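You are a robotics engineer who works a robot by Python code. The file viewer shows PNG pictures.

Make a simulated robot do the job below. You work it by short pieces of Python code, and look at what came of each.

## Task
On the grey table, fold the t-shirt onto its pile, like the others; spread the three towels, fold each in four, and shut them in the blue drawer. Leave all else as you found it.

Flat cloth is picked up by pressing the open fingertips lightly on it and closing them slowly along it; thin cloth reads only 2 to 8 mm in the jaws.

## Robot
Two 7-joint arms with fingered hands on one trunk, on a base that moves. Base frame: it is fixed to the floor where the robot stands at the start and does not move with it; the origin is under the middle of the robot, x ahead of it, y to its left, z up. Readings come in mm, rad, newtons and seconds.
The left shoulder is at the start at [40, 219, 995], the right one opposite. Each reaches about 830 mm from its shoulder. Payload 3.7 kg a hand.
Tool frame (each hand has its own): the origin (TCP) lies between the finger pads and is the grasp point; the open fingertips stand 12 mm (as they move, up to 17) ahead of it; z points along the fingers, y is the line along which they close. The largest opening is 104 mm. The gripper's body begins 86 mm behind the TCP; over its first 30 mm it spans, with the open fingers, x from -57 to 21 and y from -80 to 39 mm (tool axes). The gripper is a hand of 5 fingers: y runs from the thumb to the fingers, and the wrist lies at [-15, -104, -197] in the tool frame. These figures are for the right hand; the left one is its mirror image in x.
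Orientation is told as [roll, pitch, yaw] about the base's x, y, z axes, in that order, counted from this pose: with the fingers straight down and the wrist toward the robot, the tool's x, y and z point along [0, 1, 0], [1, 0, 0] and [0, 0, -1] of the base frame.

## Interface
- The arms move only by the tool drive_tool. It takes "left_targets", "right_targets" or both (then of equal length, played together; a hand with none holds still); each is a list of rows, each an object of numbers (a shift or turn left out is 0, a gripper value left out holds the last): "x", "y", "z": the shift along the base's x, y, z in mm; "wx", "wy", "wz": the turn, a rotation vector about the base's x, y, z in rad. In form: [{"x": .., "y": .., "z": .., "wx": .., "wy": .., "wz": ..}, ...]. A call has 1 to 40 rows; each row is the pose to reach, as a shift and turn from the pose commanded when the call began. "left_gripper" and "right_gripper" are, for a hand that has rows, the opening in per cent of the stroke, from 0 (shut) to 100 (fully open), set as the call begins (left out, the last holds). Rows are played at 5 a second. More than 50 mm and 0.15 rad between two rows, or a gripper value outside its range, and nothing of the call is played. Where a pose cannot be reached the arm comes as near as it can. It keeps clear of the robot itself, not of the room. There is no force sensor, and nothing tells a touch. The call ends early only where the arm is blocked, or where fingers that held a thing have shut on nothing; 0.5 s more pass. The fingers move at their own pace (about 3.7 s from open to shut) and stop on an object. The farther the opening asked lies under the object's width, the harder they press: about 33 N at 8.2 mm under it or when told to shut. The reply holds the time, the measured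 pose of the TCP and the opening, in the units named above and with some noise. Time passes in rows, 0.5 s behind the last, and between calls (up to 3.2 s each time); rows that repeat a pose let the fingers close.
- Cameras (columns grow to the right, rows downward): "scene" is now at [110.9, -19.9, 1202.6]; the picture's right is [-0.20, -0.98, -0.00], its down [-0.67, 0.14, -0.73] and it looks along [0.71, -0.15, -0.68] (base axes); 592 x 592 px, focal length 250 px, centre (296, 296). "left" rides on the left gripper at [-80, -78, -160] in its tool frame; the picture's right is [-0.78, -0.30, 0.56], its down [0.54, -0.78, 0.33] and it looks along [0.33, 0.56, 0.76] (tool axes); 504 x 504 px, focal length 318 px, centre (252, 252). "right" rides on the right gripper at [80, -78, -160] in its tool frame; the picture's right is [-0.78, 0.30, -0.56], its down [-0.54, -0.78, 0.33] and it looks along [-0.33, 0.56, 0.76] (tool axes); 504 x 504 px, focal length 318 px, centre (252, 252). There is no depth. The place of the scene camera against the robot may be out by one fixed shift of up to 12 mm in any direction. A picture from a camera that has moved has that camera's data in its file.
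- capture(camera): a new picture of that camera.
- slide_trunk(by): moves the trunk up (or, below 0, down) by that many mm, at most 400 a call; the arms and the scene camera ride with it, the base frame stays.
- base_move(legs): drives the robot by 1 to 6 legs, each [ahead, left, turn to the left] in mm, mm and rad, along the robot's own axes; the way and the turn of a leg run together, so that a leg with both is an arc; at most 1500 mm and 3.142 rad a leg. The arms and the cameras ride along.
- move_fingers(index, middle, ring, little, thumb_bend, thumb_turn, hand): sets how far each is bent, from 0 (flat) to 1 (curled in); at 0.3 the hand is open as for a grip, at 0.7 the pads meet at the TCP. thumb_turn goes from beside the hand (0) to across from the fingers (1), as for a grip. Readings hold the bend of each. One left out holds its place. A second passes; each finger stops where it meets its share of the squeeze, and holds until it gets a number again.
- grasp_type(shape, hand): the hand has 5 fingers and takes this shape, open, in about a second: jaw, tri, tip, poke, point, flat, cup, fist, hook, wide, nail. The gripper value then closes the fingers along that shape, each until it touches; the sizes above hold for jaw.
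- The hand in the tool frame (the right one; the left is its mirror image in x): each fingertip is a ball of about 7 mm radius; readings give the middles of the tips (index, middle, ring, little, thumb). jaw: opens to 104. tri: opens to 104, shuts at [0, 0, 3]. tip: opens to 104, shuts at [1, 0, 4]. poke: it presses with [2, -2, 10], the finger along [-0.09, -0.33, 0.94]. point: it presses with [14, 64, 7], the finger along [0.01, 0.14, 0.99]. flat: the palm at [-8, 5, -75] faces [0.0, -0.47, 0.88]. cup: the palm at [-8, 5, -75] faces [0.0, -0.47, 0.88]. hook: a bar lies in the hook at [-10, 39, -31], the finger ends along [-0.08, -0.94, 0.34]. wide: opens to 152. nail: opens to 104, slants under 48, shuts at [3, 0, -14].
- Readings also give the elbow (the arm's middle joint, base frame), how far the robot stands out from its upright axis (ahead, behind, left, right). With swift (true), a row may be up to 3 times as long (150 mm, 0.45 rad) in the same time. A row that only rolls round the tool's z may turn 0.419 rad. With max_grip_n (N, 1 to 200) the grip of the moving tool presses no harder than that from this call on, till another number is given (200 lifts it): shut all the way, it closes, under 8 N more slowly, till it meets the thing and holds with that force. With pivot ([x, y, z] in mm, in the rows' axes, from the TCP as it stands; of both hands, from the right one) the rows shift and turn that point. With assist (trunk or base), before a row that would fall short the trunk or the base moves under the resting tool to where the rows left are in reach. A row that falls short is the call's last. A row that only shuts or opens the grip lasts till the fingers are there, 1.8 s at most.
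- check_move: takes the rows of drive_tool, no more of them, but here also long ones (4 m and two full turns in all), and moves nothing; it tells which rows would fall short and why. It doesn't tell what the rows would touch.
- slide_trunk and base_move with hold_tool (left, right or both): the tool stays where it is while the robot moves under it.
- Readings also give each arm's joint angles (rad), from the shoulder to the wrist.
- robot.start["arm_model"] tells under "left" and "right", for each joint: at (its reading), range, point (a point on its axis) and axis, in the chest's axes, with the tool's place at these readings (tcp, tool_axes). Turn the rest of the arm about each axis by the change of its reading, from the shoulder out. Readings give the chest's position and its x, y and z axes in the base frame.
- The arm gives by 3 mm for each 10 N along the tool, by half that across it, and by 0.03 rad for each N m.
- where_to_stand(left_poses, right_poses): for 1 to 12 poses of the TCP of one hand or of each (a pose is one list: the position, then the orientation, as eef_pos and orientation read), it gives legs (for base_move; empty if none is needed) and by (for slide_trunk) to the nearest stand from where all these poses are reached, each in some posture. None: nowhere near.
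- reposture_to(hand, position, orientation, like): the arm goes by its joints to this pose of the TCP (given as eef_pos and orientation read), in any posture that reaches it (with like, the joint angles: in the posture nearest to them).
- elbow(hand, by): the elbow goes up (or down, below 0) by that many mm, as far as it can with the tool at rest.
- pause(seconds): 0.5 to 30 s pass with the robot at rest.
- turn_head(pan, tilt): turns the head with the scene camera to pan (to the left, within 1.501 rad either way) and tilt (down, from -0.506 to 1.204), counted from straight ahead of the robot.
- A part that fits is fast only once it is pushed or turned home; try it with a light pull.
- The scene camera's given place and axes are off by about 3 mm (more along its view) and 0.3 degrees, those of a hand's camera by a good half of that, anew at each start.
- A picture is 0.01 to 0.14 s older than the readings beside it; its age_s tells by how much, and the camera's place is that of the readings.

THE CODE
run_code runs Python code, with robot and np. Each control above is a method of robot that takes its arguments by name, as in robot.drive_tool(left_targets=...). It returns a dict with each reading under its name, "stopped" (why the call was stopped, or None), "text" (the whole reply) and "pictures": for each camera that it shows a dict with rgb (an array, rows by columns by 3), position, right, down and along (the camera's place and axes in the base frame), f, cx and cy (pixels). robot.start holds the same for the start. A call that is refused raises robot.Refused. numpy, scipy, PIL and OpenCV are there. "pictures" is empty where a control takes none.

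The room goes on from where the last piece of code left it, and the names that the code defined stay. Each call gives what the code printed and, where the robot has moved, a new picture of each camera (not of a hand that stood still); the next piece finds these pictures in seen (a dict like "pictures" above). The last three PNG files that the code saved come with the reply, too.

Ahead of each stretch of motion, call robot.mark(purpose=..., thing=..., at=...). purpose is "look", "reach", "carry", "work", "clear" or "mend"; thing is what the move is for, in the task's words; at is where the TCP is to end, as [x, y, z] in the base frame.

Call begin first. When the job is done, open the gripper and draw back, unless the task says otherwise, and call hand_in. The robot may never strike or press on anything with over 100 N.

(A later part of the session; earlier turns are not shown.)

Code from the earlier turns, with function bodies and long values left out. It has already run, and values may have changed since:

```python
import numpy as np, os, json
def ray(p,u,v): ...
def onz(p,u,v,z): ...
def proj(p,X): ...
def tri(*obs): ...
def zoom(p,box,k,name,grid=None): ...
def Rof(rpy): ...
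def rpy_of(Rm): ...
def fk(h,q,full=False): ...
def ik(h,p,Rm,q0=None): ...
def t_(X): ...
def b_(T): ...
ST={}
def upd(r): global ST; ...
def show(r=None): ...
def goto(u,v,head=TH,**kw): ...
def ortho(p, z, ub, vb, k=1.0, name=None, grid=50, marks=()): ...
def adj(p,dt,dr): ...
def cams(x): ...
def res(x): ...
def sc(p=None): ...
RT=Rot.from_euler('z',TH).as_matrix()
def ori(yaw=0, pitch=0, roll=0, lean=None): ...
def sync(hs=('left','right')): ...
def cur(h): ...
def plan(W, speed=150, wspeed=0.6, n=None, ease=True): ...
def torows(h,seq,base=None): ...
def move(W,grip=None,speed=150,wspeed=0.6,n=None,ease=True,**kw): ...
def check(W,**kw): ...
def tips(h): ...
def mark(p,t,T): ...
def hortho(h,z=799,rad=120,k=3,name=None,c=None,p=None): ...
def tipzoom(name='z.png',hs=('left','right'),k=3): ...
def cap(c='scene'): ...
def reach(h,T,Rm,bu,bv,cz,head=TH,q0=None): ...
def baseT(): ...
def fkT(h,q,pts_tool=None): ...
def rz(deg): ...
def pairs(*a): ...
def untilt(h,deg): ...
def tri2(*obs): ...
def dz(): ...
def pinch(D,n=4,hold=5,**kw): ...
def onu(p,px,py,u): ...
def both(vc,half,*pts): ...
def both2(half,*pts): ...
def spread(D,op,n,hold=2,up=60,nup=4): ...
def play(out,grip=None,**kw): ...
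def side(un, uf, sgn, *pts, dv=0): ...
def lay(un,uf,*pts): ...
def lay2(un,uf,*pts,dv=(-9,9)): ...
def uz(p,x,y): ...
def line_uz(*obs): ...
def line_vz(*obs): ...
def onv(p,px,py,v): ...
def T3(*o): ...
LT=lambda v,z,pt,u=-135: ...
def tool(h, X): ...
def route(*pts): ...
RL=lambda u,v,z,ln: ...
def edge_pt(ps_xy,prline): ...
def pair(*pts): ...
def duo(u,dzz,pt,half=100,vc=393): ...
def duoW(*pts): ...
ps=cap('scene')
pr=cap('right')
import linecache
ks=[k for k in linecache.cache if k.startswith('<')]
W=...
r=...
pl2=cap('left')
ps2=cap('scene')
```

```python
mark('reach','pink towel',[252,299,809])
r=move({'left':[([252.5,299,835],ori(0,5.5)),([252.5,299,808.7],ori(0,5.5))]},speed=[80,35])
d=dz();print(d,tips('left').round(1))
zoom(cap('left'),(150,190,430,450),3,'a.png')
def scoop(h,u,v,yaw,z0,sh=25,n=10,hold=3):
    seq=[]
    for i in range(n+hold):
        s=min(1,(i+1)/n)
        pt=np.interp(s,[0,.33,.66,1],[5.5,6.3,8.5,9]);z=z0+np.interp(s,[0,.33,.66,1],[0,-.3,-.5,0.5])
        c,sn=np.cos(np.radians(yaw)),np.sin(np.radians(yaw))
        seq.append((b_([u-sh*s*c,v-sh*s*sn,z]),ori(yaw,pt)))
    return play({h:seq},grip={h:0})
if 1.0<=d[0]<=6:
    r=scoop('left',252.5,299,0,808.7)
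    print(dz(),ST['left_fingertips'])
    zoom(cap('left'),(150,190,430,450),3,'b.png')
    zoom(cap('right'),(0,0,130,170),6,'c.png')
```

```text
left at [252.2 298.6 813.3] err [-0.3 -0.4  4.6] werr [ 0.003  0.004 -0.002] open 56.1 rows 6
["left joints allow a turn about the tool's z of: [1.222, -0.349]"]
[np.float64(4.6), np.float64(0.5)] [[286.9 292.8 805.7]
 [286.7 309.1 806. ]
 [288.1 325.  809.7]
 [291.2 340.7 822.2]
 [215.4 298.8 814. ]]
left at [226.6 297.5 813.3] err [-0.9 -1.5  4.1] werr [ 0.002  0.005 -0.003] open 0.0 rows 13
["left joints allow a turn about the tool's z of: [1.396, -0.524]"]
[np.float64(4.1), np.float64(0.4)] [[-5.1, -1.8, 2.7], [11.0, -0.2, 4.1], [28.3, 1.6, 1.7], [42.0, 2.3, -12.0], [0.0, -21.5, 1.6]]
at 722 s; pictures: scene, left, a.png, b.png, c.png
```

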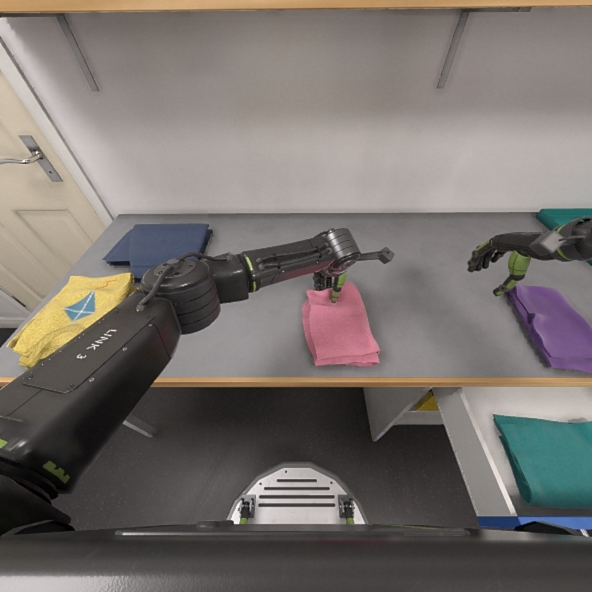

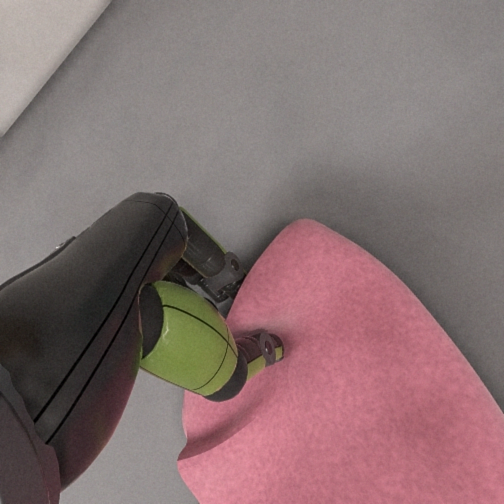

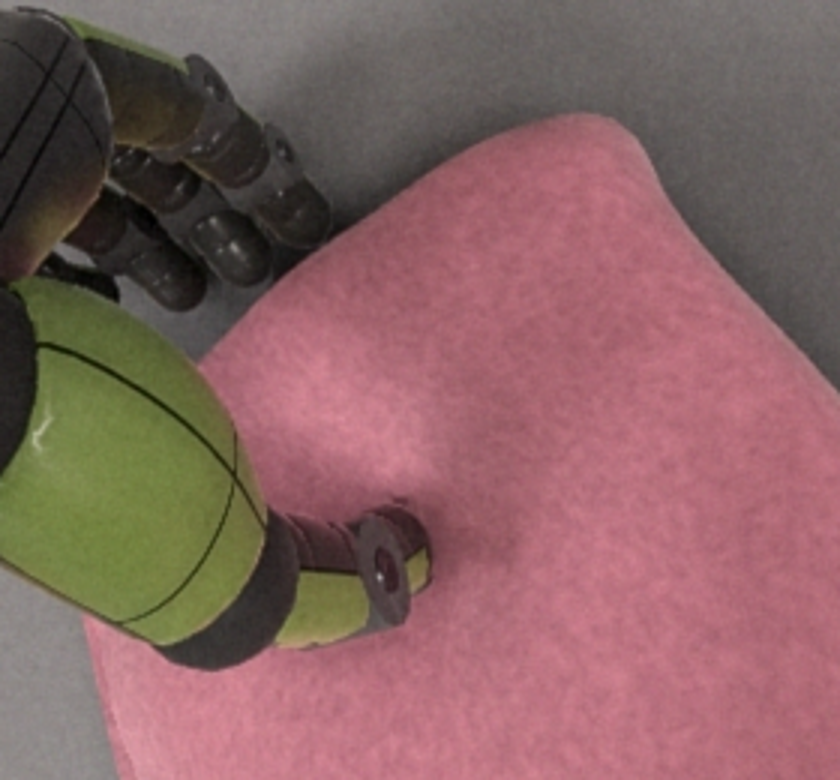

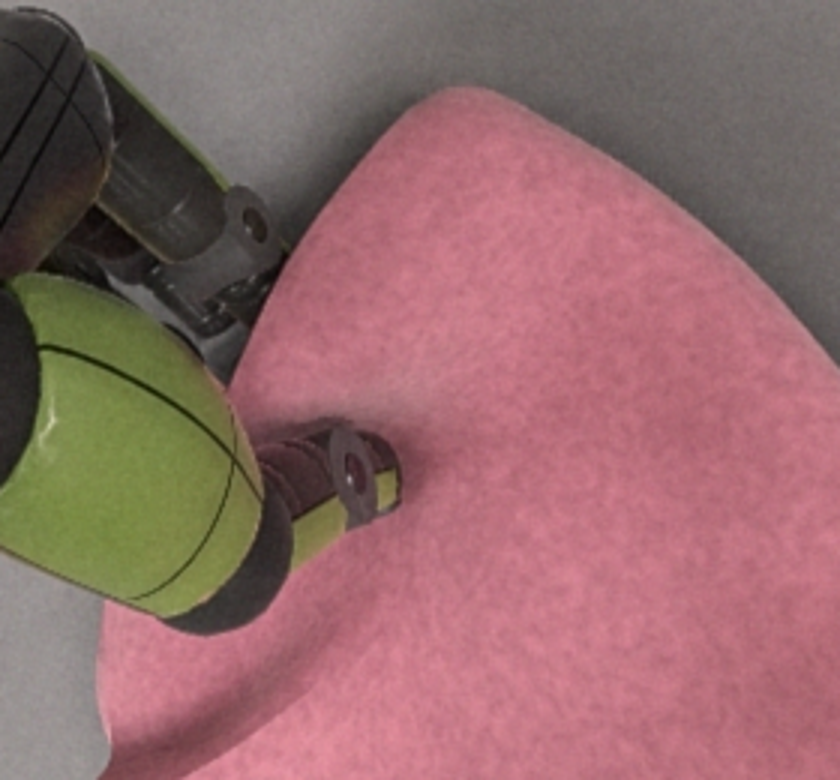

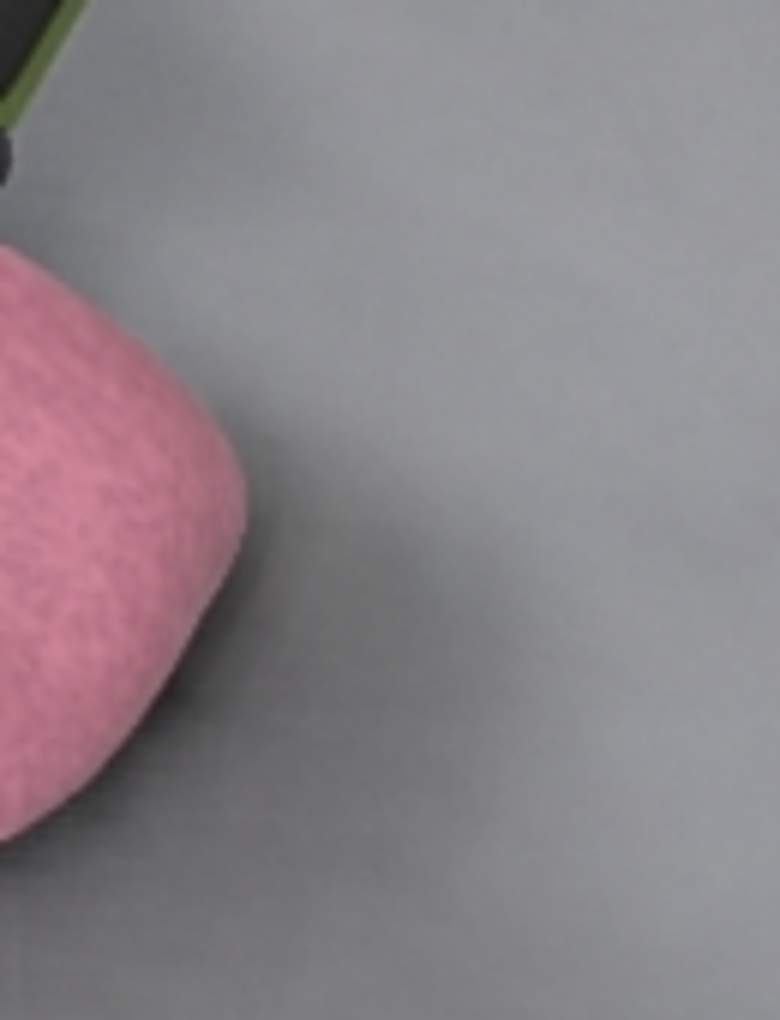

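```python
mark('carry','pink towel',[-135,-305,690])
r=move({'left':[([220,299,850],ori(0,6)),([185,299,925],ori(0,3))]},speed=[60,110])
print(ST['left_fingertips'])
ps=cap('scene');pr=cap('right');pl=cap('left')
zoom(ps,(270,220,410,380),6,'a.png');zoom(pr,(0,0,170,200),5,'b.png')
```

```text
left at [184.6 299.1 926. ] err [-0.4  0.1  1. ] werr [ 0.005  0.002 -0.001] open 0.0 rows 8
["left joints allow a turn about the tool's z of: [2.094, -0.873]"]
[[-6.3, -0.1, 3.1], [11.9, 0.9, 4.6], [28.3, 1.6, 1.7], [42.0, 2.3, -12.0], [-0.1, -20.1, 3.2]]
at 727 s; pictures: scene, left, a.png, b.png
```

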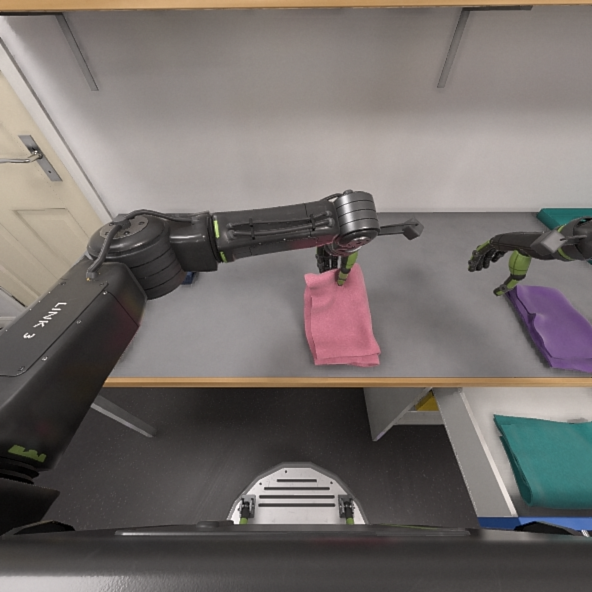

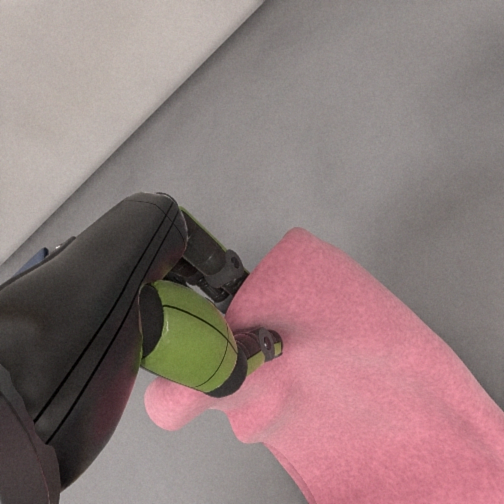

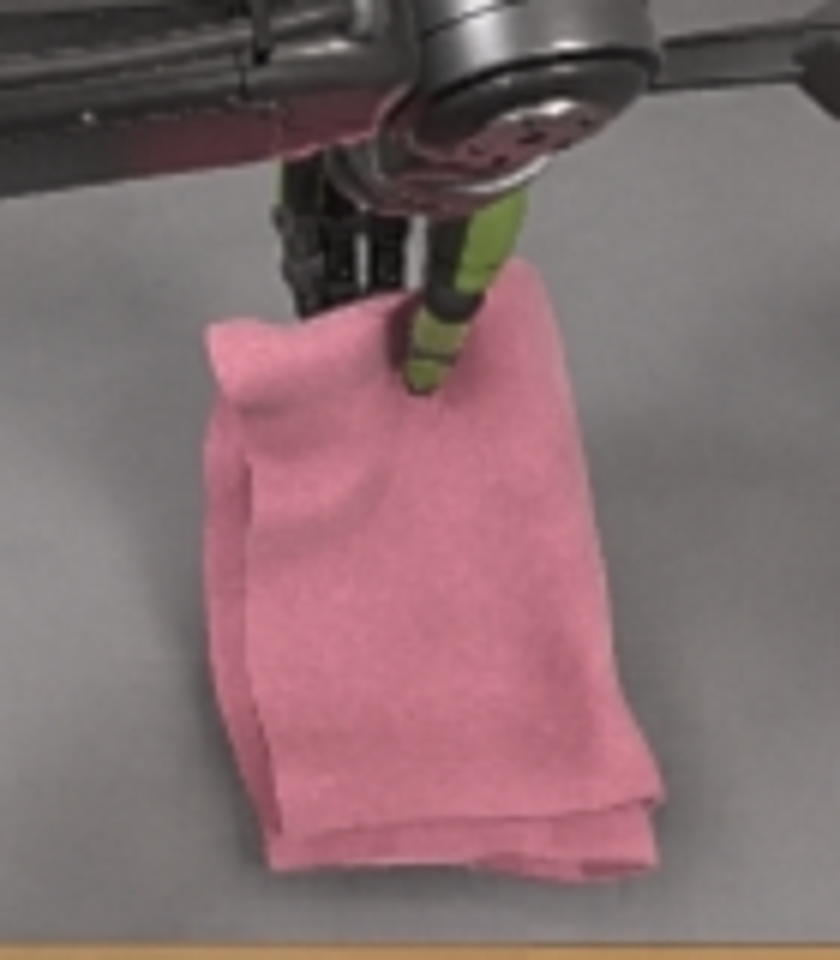

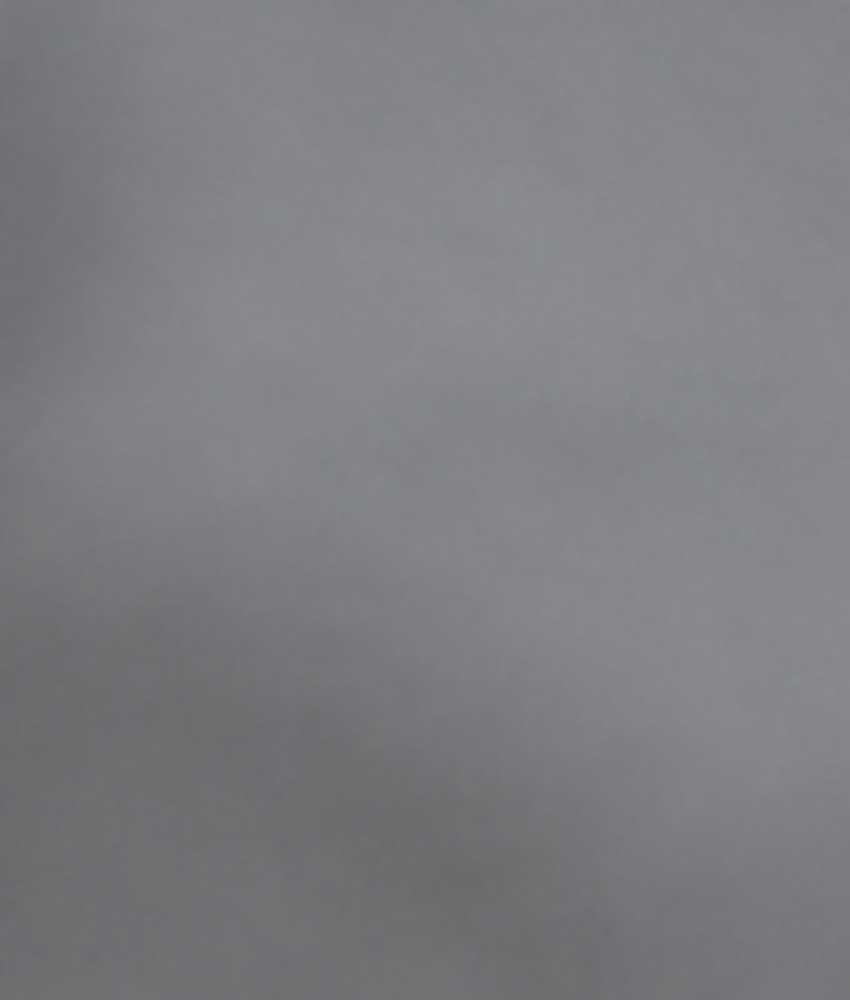

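```python
for nm,xy in [('lower loop',(160,410)),('upper loop',(243,432)),('crease corner',(298,230))]:
    o,d=ray(pl,*xy);o=t_(o);d=RT.T@d
    for z in (805,850,890,930,950):
        X=o+d*(z-o[2])/d[2];print(nm,X.round(0),proj(ps,b_(X)).round(0))
zoom(pl,(120,200,420,504),3,'a.png',grid=20);zoom(ps,(280,240,400,380),7,'b.png',grid=10)
```

```text
lower loop [194. 523. 805.] [252. 306.]
lower loop [182. 475. 850.] [267. 298.]
lower loop [171. 433. 890.] [283. 291.]
lower loop [160. 390. 930.] [301. 282.]
lower loop [154. 368. 950.] [311. 277.]
upper loop [138. 421. 805.] [289. 322.]
upper loop [134. 389. 850.] [302. 313.]
upper loop [131. 360. 890.] [314. 303.]
upper loop [128. 332. 930.] [328. 292.]
upper loop [126. 318. 950.] [336. 287.]
crease corner [290. 282. 805.] [337. 280.]
crease corner [263. 272. 850.] [343. 275.]
crease corner [238. 263. 890.] [350. 271.]
crease corner [214. 254. 930.] [358. 266.]
crease corner [201. 250. 950.] [362. 263.]
at 727 s; pictures: a.png, b.png
```

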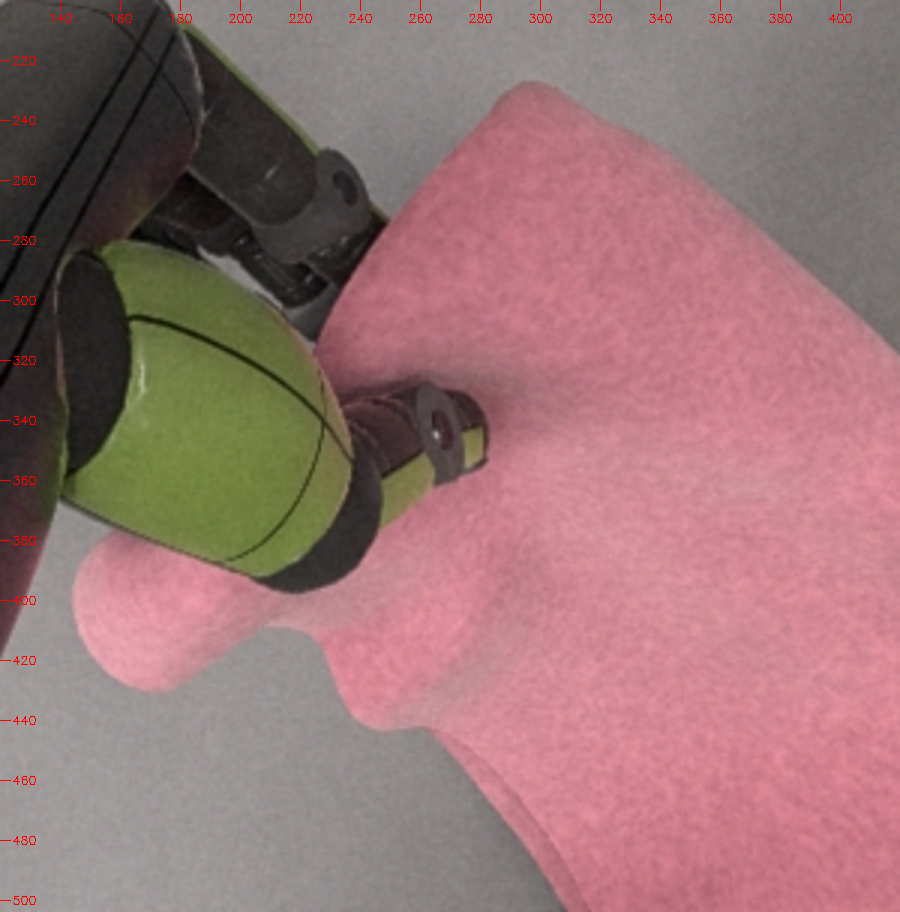

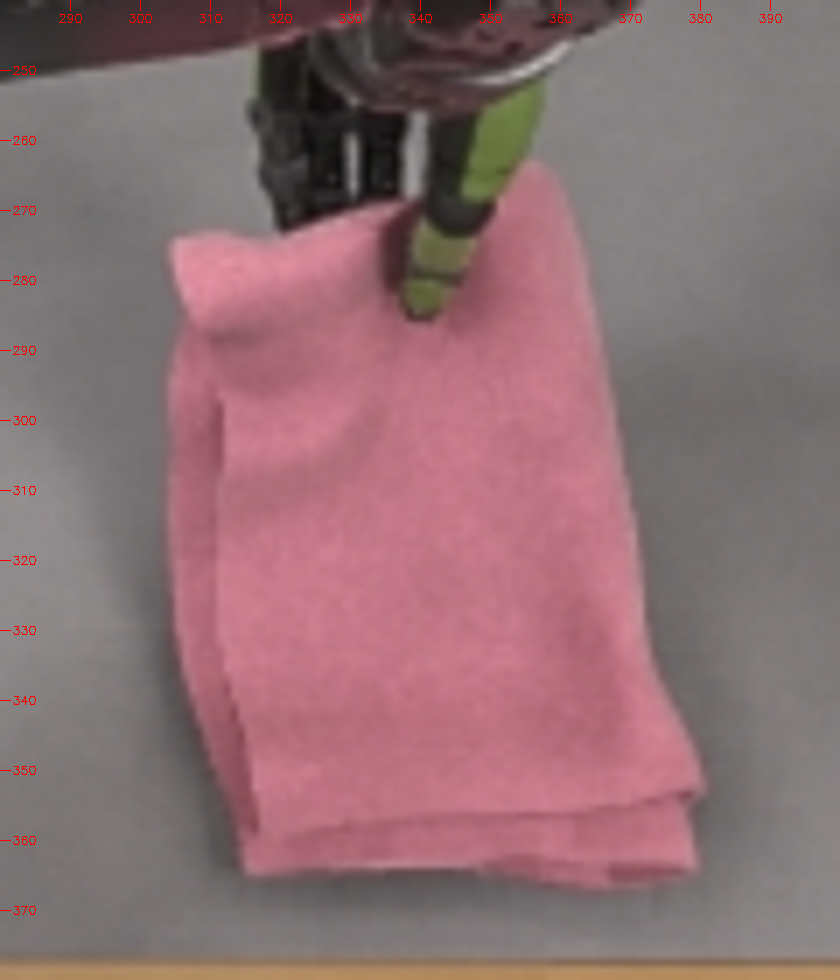

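```python
ortho(pr,802,(-40,360),(140,480),2.0,'a.png',50)
ortho(pl,802,(-40,360),(140,480),2.0,'b.png',50)
print(t_(pr['position']),t_(pl['position']),t_(ps['position']))
```

```text
[  56.41389277   51.39185444 1110.1       ] [ 115.50100758  218.9334996  1089.8       ] [-233.46524155  400.0475839  1331.75076432]
at 727 s; pictures: a.png, b.png
```

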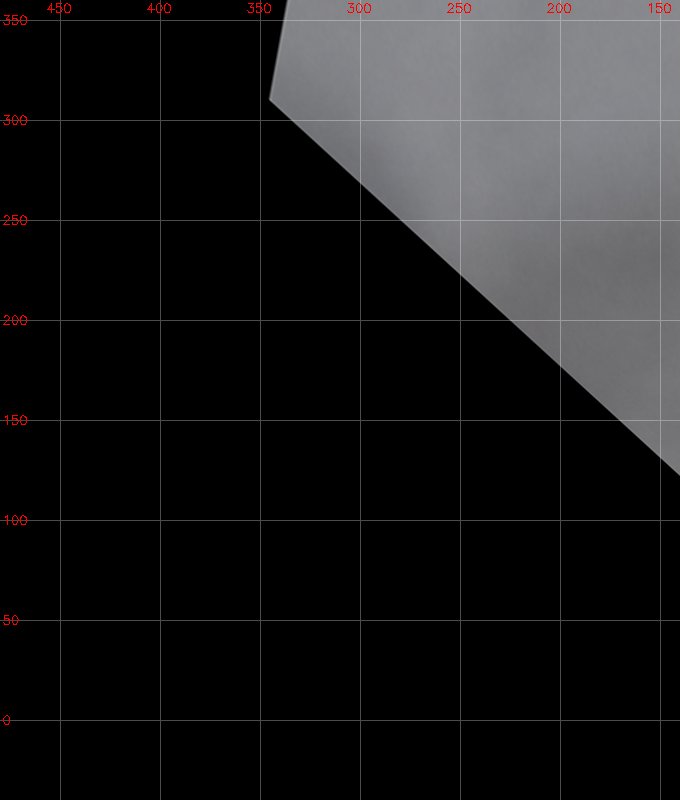

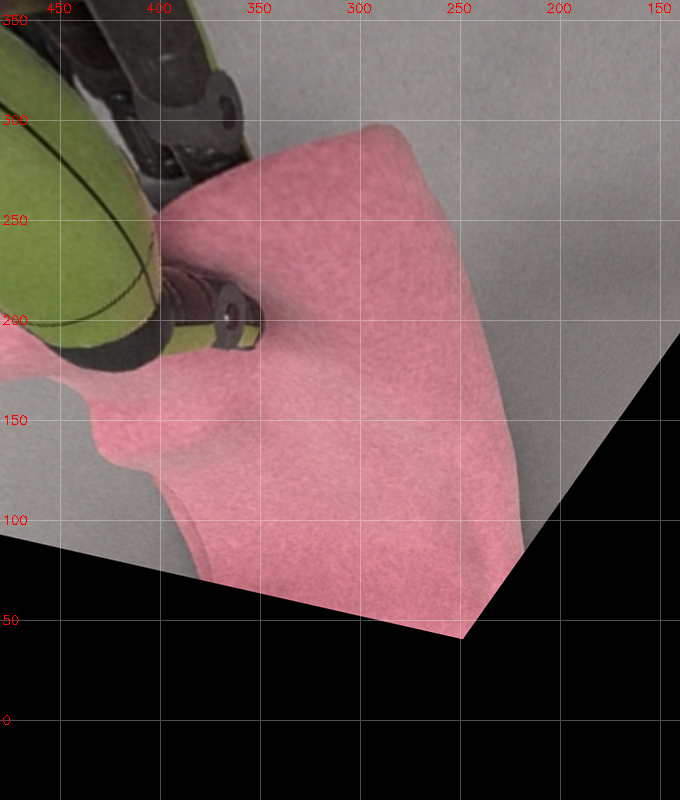

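```python
bu,bv,cz,hd=baseT();du,dv=-461-bu,-170-bv
W={'left':[([135,299,992],ori(0,0)),([95,305,1040],ori(-4,0)),([25,400,1045],ori(-55,2)),([-135-du,-62-dv,1040],ori(-90,5))],
   'right':[([135,0,975],ori(20,0)),([120,12,1000],ori(30,0)),([95,35,1035],ori(45,0)),([-50-du,-505-dv,1065],ori(55,0))]}
r=check(W,speed=[110,110,120,120],wspeed=0.6)
if 'every row' in r['text']:
    r=move(W,speed=[110,110,120,120],wspeed=0.6)
show();print(ST['left_fingertips'])
ps=cap('scene');pr=cap('right');pl=cap('left')
zoom(ps,(130,230,300,420),5,'a.png',grid=10);zoom(pr,(0,0,200,200),4.5,'b.png')
```

```text
20 every row is in reach
left fingertips at the last pose, as now bent (base frame): [[769.0, 508.0, 1038.0], [786.0, 506.0, 1036.0], [803.0, 505.0, 1040.0], [817.0, 501.0, 1053.0], [777.0, 528.0, 1039.0]]
right fingertips at the last pose, as now bent (base frame): [[843.0, 90.0, 1061.0], [856.0, 79.0, 1061.0], [869.0, 69.0, 1064.0], [882.0, 61.0, 1077.0], [802.0, 30.0, 1062.0]]
left at [ -13.8  508.2 1041.4] err [-0.5 -0.1  1.4] werr [-0.001  0.    -0.   ] open 0.0 rows 20
right at [  70.8   65.  1065.1] err [-0.9 -0.3  0.1] werr [ 0.006  0.005 -0.001] open 55.9 rows 20
["left joints allow a turn about the tool's z of: [2.967, -3.665]", "right joints allow a turn about the tool's z of: [3.491, -2.443]"]
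t 731.3 stopped None base [442.5, 425.3, -0.08] chest z 1144.4
left T [ -13.8  508.2 1041.4] rpy [0.0, 0.086, -1.648] open 0.0 jaw q [1.454, 0.866, -1.04, 2.185, 1.894, -1.424, -0.215] elb [ -81.  853. 1130.]
right T [  70.8   65.  1065.1] rpy [0.007, -0.002, 0.882] open 55.9 jaw q [1.386, 1.398, -0.965, 1.831, 1.965, -1.415, -0.471] elb [-228. -125. 1143.]
[[-6.1, 2.9, 3.8], [11.3, -0.8, 3.9], [28.2, 0.4, -0.2], [42.0, 2.3, -12.0], [-6.7, -16.2, 1.9]]
at 734 s; pictures: scene, right, left, a.png, b.png
```

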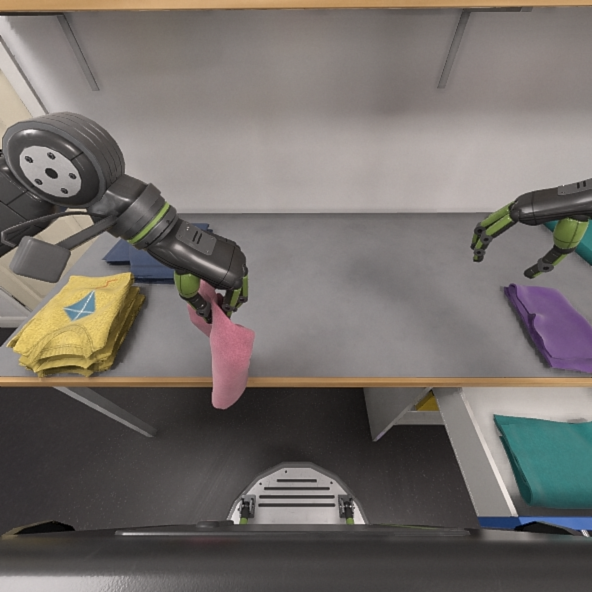

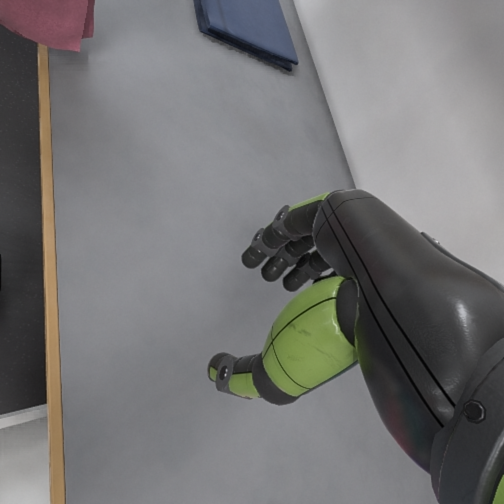

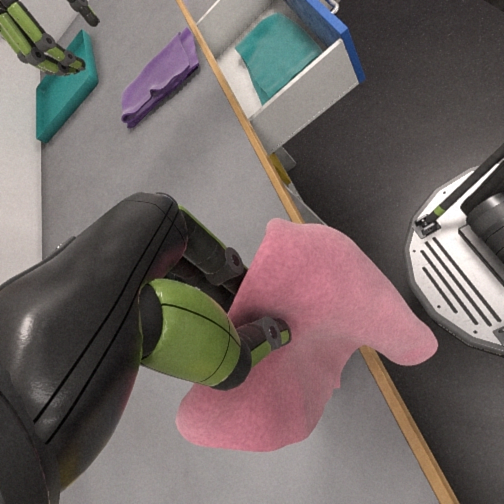

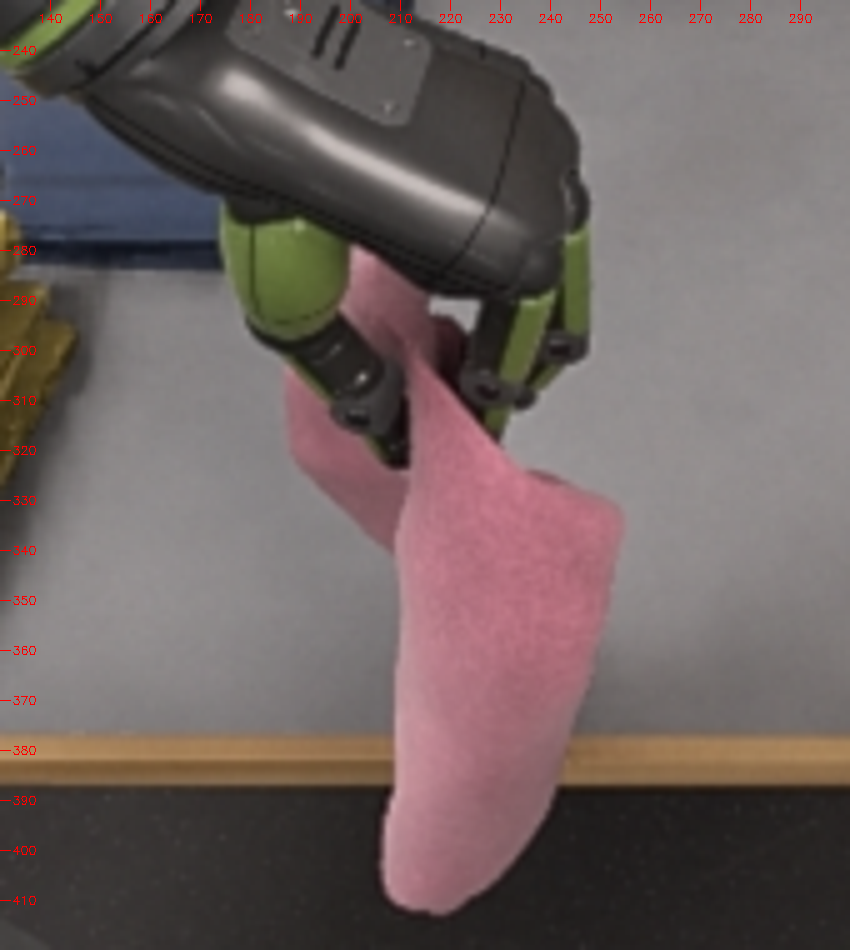

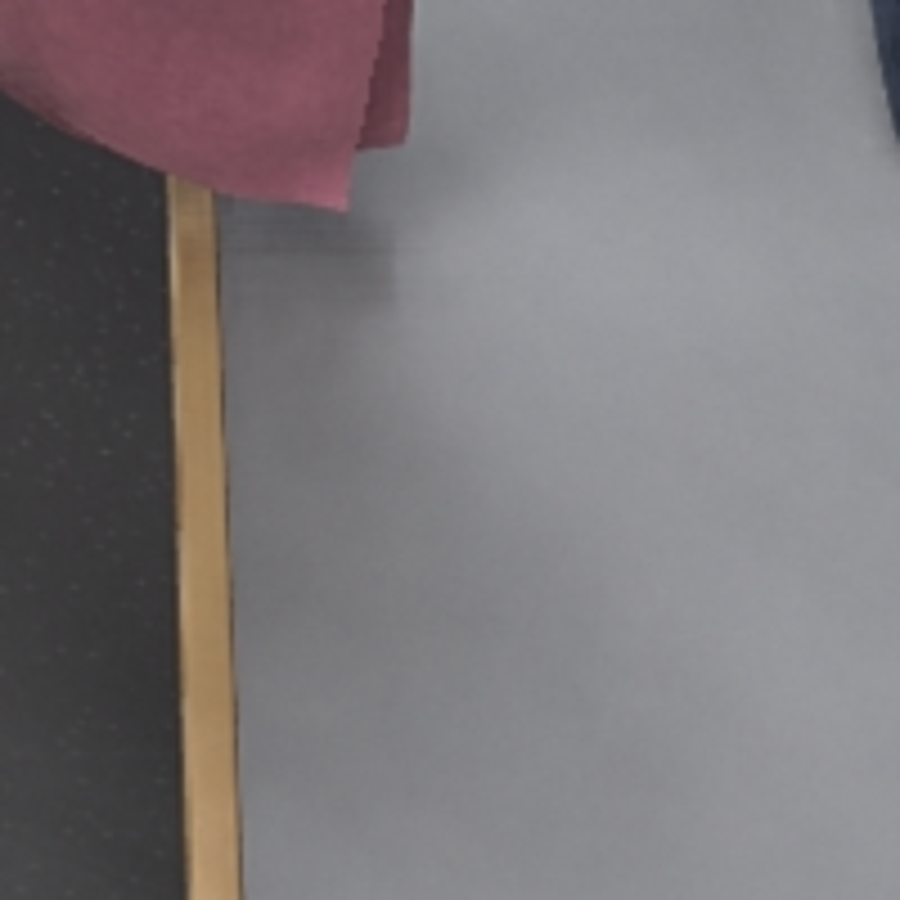

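```python
mark('carry','pink towel',[-135,-290,692])
r=route((-461,240),(-461,-170))
show();print(ST['left_fingertips'])
ps=cap('scene');pr=cap('right');pl=cap('left')
zoom(ps,(170,260,420,460),4.5,'a.png',grid=10);zoom(pr,(0,0,250,250),4,'b.png',grid=10)
```

```text
None (np.float64(-459.3525317989805), np.float64(-160.00931700956227), 1144.7, -0.069)
t 739.2 stopped None base [279.7, -124.2, -0.069] chest z 1144.7
left T [-133.1  -57.4 1041.5] rpy [0.0, 0.087, -1.643] open 0.0 jaw q [1.454, 0.864, -1.042, 2.185, 1.892, -1.424, -0.213] elb [-201.  288. 1130.]
right T [ -47.  -500.3 1064.7] rpy [0.003, -0.002, 0.885] open 55.9 jaw q [1.386, 1.401, -0.965, 1.836, 1.962, -1.414, -0.473] elb [-345. -691. 1143.]
[[-6.1, 2.9, 3.8], [11.3, -0.8, 3.9], [28.2, 0.4, -0.2], [42.0, 2.3, -12.0], [-6.7, -16.2, 1.9]]
at 742 s; pictures: scene, right, left, a.png, b.png
```

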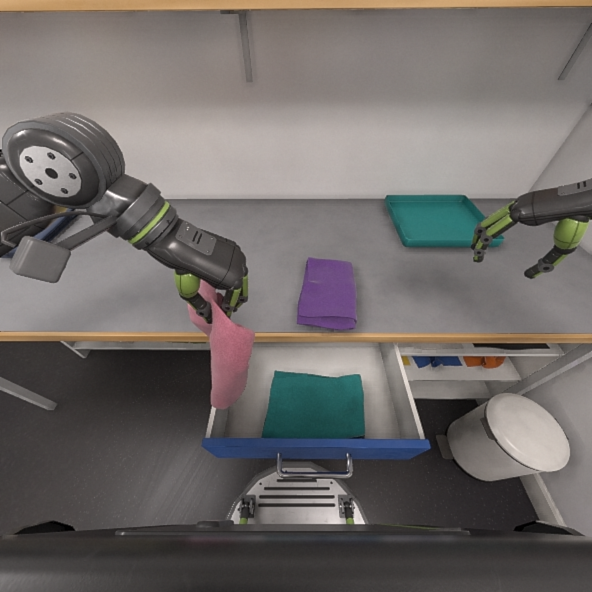

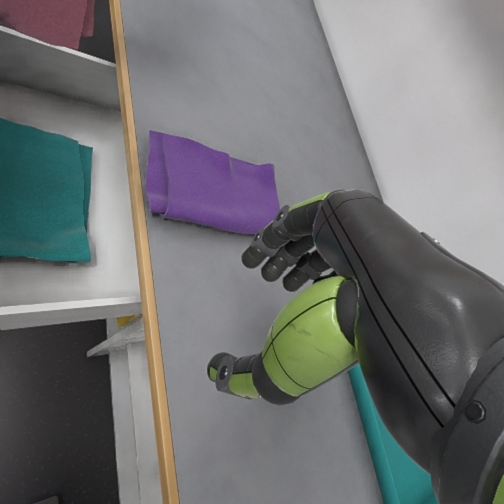

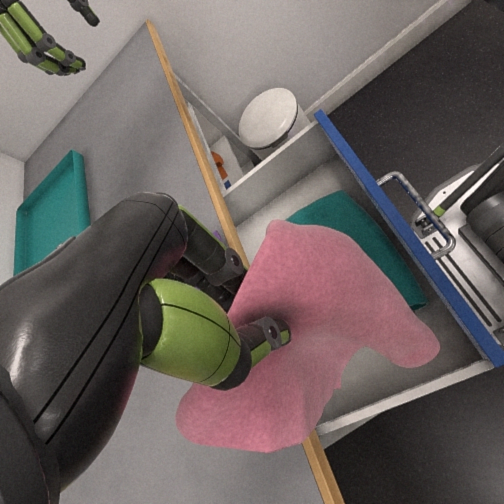

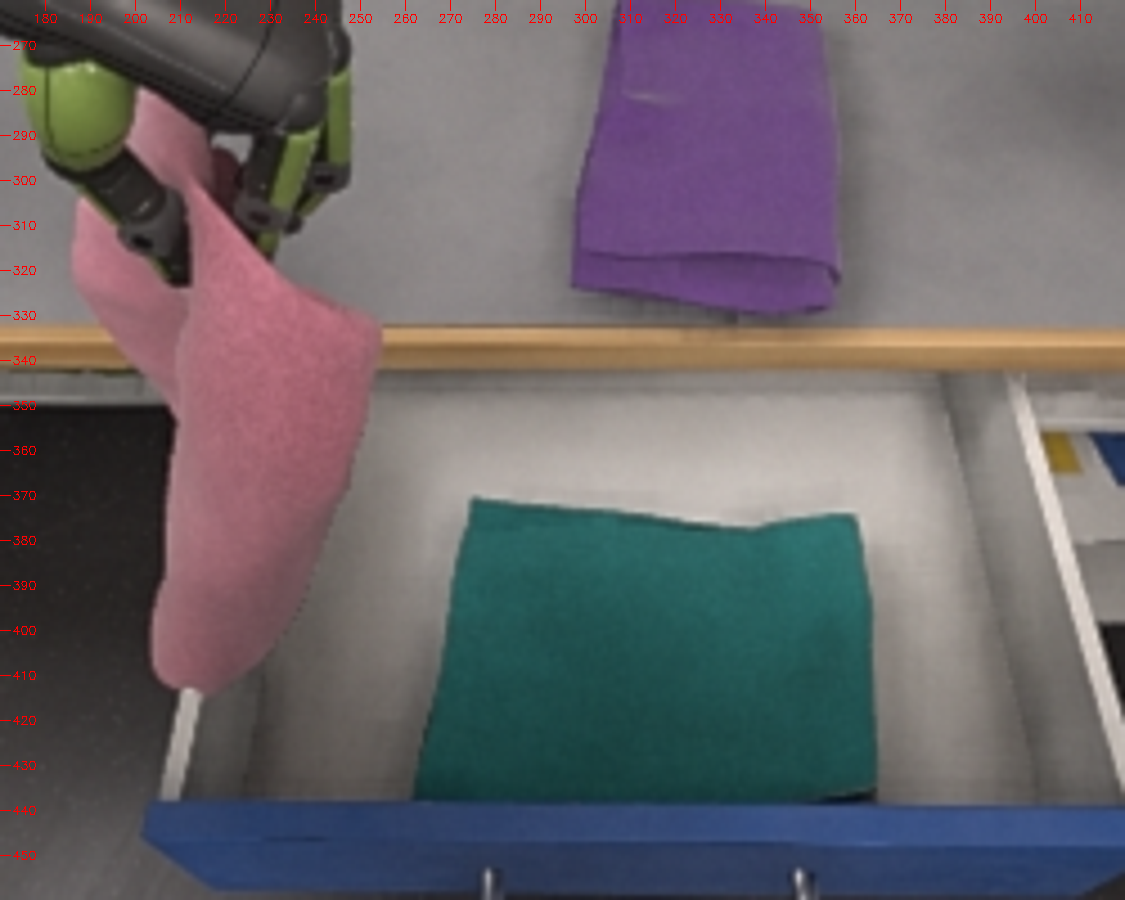

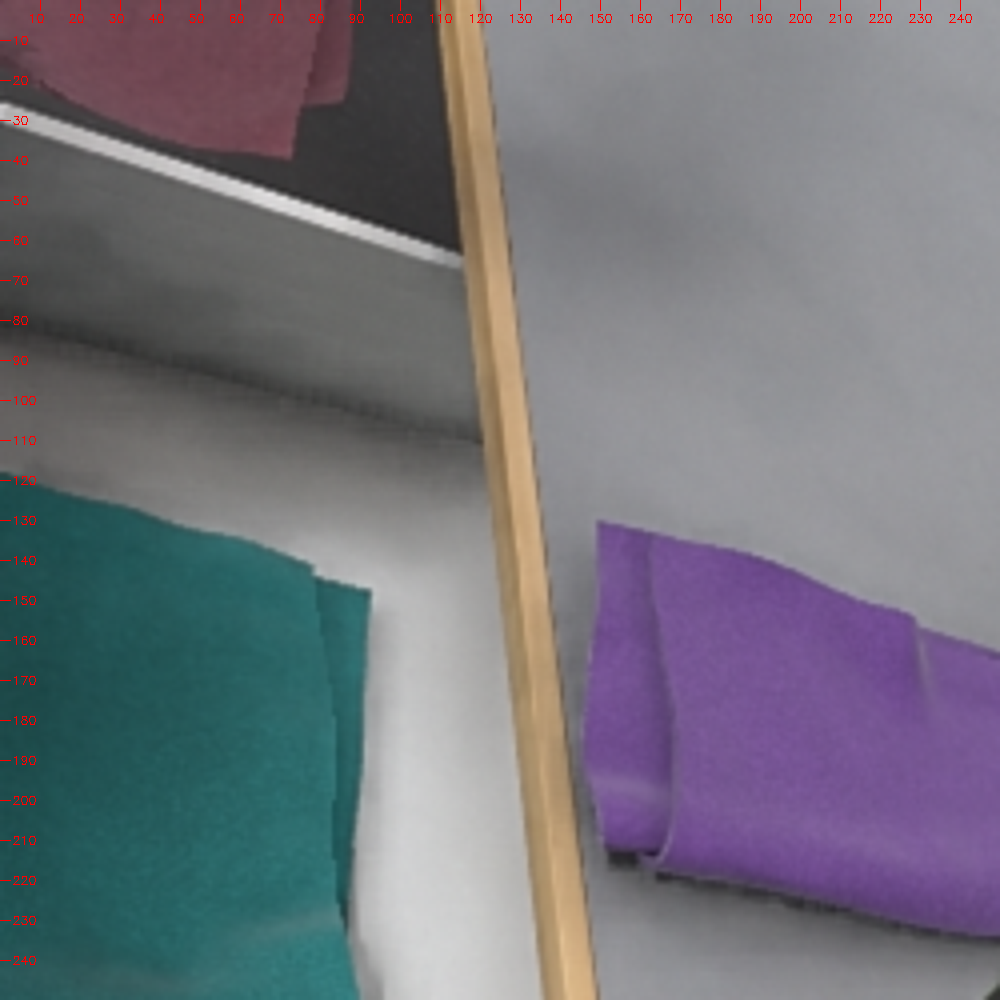

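```python
print('near bottom',T3((ps,212,412),(pl,433,350)))
print('far bottom',T3((pr,86,25),(pl,340,385)))
print('crease corner',T3((ps,254,334),(pl,270,222)))
print('open corner',T3((ps,203,281),(pl,182,425)))
for u in (-30,-50,-70,-90): print(u,onu(pr,73,39,u),onu(pr,86,25,u))
print('teal far-left top',T3((ps,275,375),(pr,78,141)),'under',T3((ps,275.5,370.5),(pr,92.5,147)),'far right',T3((ps,360,374.5),(pr,90,262)))
ortho(ps,662,(-300,20),(-450,50),2,'a.png',50)
zoom(pl,(170,180,470,470),3.2,'b.png',grid=20)
```

```text
near bottom (array([-201.,   -4.,  829.]), [6.3, 6.3])
far bottom (array([-81., -12., 829.]), [9.5, 9.5])
crease corner (array([-165., -104., 1041.]), [1.4, 1.4])
open corner (array([ -73.,  -15., 1056.]), [4.0, 4.0])
-30 [-30.         392.51406431 461.40298414] [-30.         242.298756   635.04094117]
-50 [-50.         248.30698603 582.48912889] [-50.         121.90246921 728.60354497]
-70 [-70.         104.09990775 703.57527365] [-70.           1.50618243 822.16614878]
-90 [-90.         -40.10717053 824.6614184 ] [ -90.         -118.89010436  915.72875258]
teal far-left top (array([ -65., -102.,  670.]), [2.7, 2.7]) under (array([ -41., -100.,  654.]), [0.6, 0.6]) far right (array([ -61., -337.,  667.]), [0.9, 0.9])
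at 742 s; pictures: a.png, b.png
```

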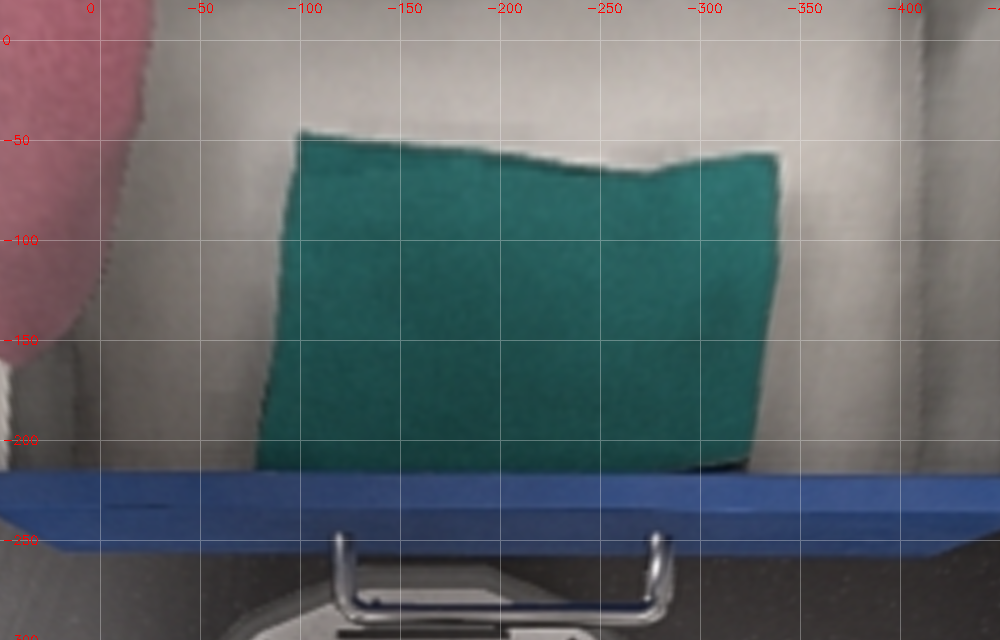

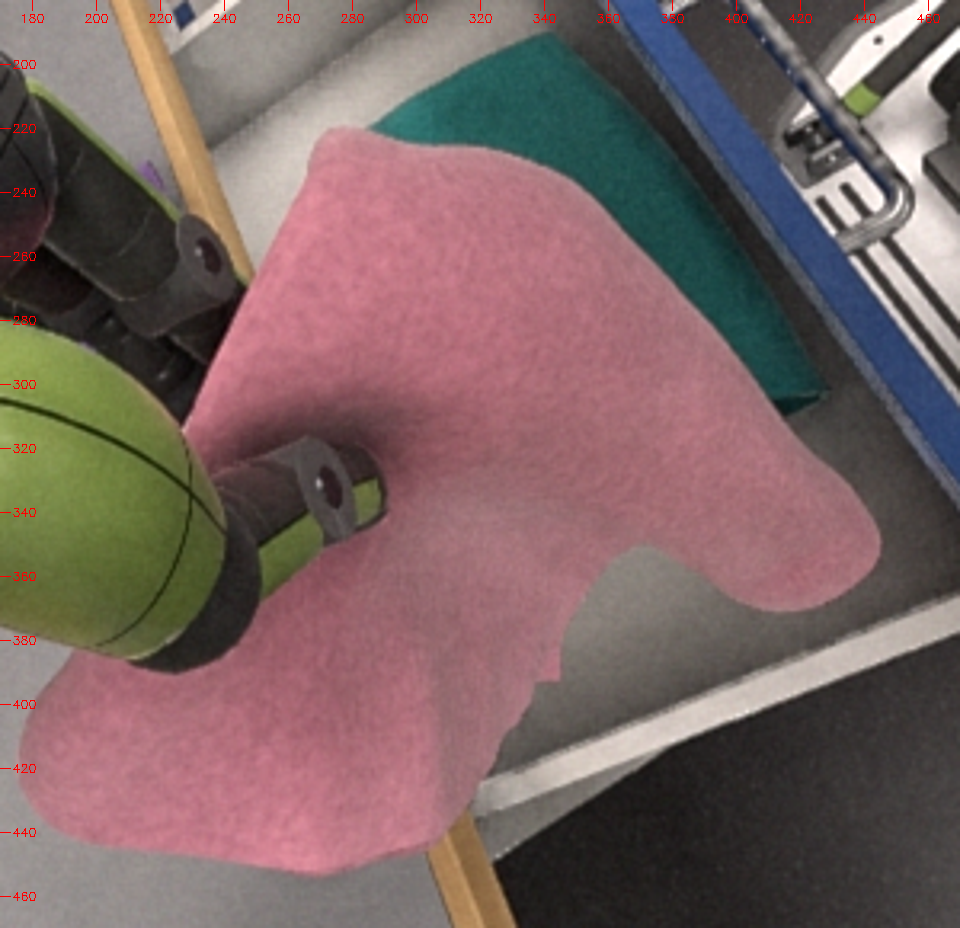

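```python
u0=-133
pts=[LT(-100,985,5,u0),LT(-104,925,5,u0),LT(-96,884,7,u0),LT(-116,860,11,u0),LT(-166,817,15,u0)]
rest=[LT(-226,757,17,u0),LT(-262,717,18,u0),LT(-286,692,18,u0)]
r=check({'left':pts+rest},speed=100)
if 'every row' in r['text']:
    r=move({'left':pts},speed=[100,100,80,80,100])
ps=cap('scene');pr=cap('right');zoom(ps,(190,300,430,460),4.5,'a.png',grid=10);zoom(pr,(0,0,200,300),3.5,'b.png',grid=10)
print(ST['left_fingertips'])
```

```text
23 every row is in reach
left fingertips at the last pose, as now bent (base frame): [[589.0, -275.0, 687.0], [607.0, -273.0, 688.0], [623.0, -276.0, 692.0], [637.0, -283.0, 702.0], [590.0, -258.0, 695.0]]
left at [-133.3 -165.2  816.5] err [-0.3  0.8 -0.5] werr [0.    0.003 0.002] open 0.0 rows 15
["left joints allow a turn about the tool's z of: [3.142, -1.396]"]
[[-6.1, 2.9, 3.8], [11.5, -2.0, 2.7], [28.2, 0.4, -0.2], [42.0, 2.3, -12.0], [-7.5, -15.8, 2.7]]
at 750 s; pictures: scene, left, a.png, b.png
```

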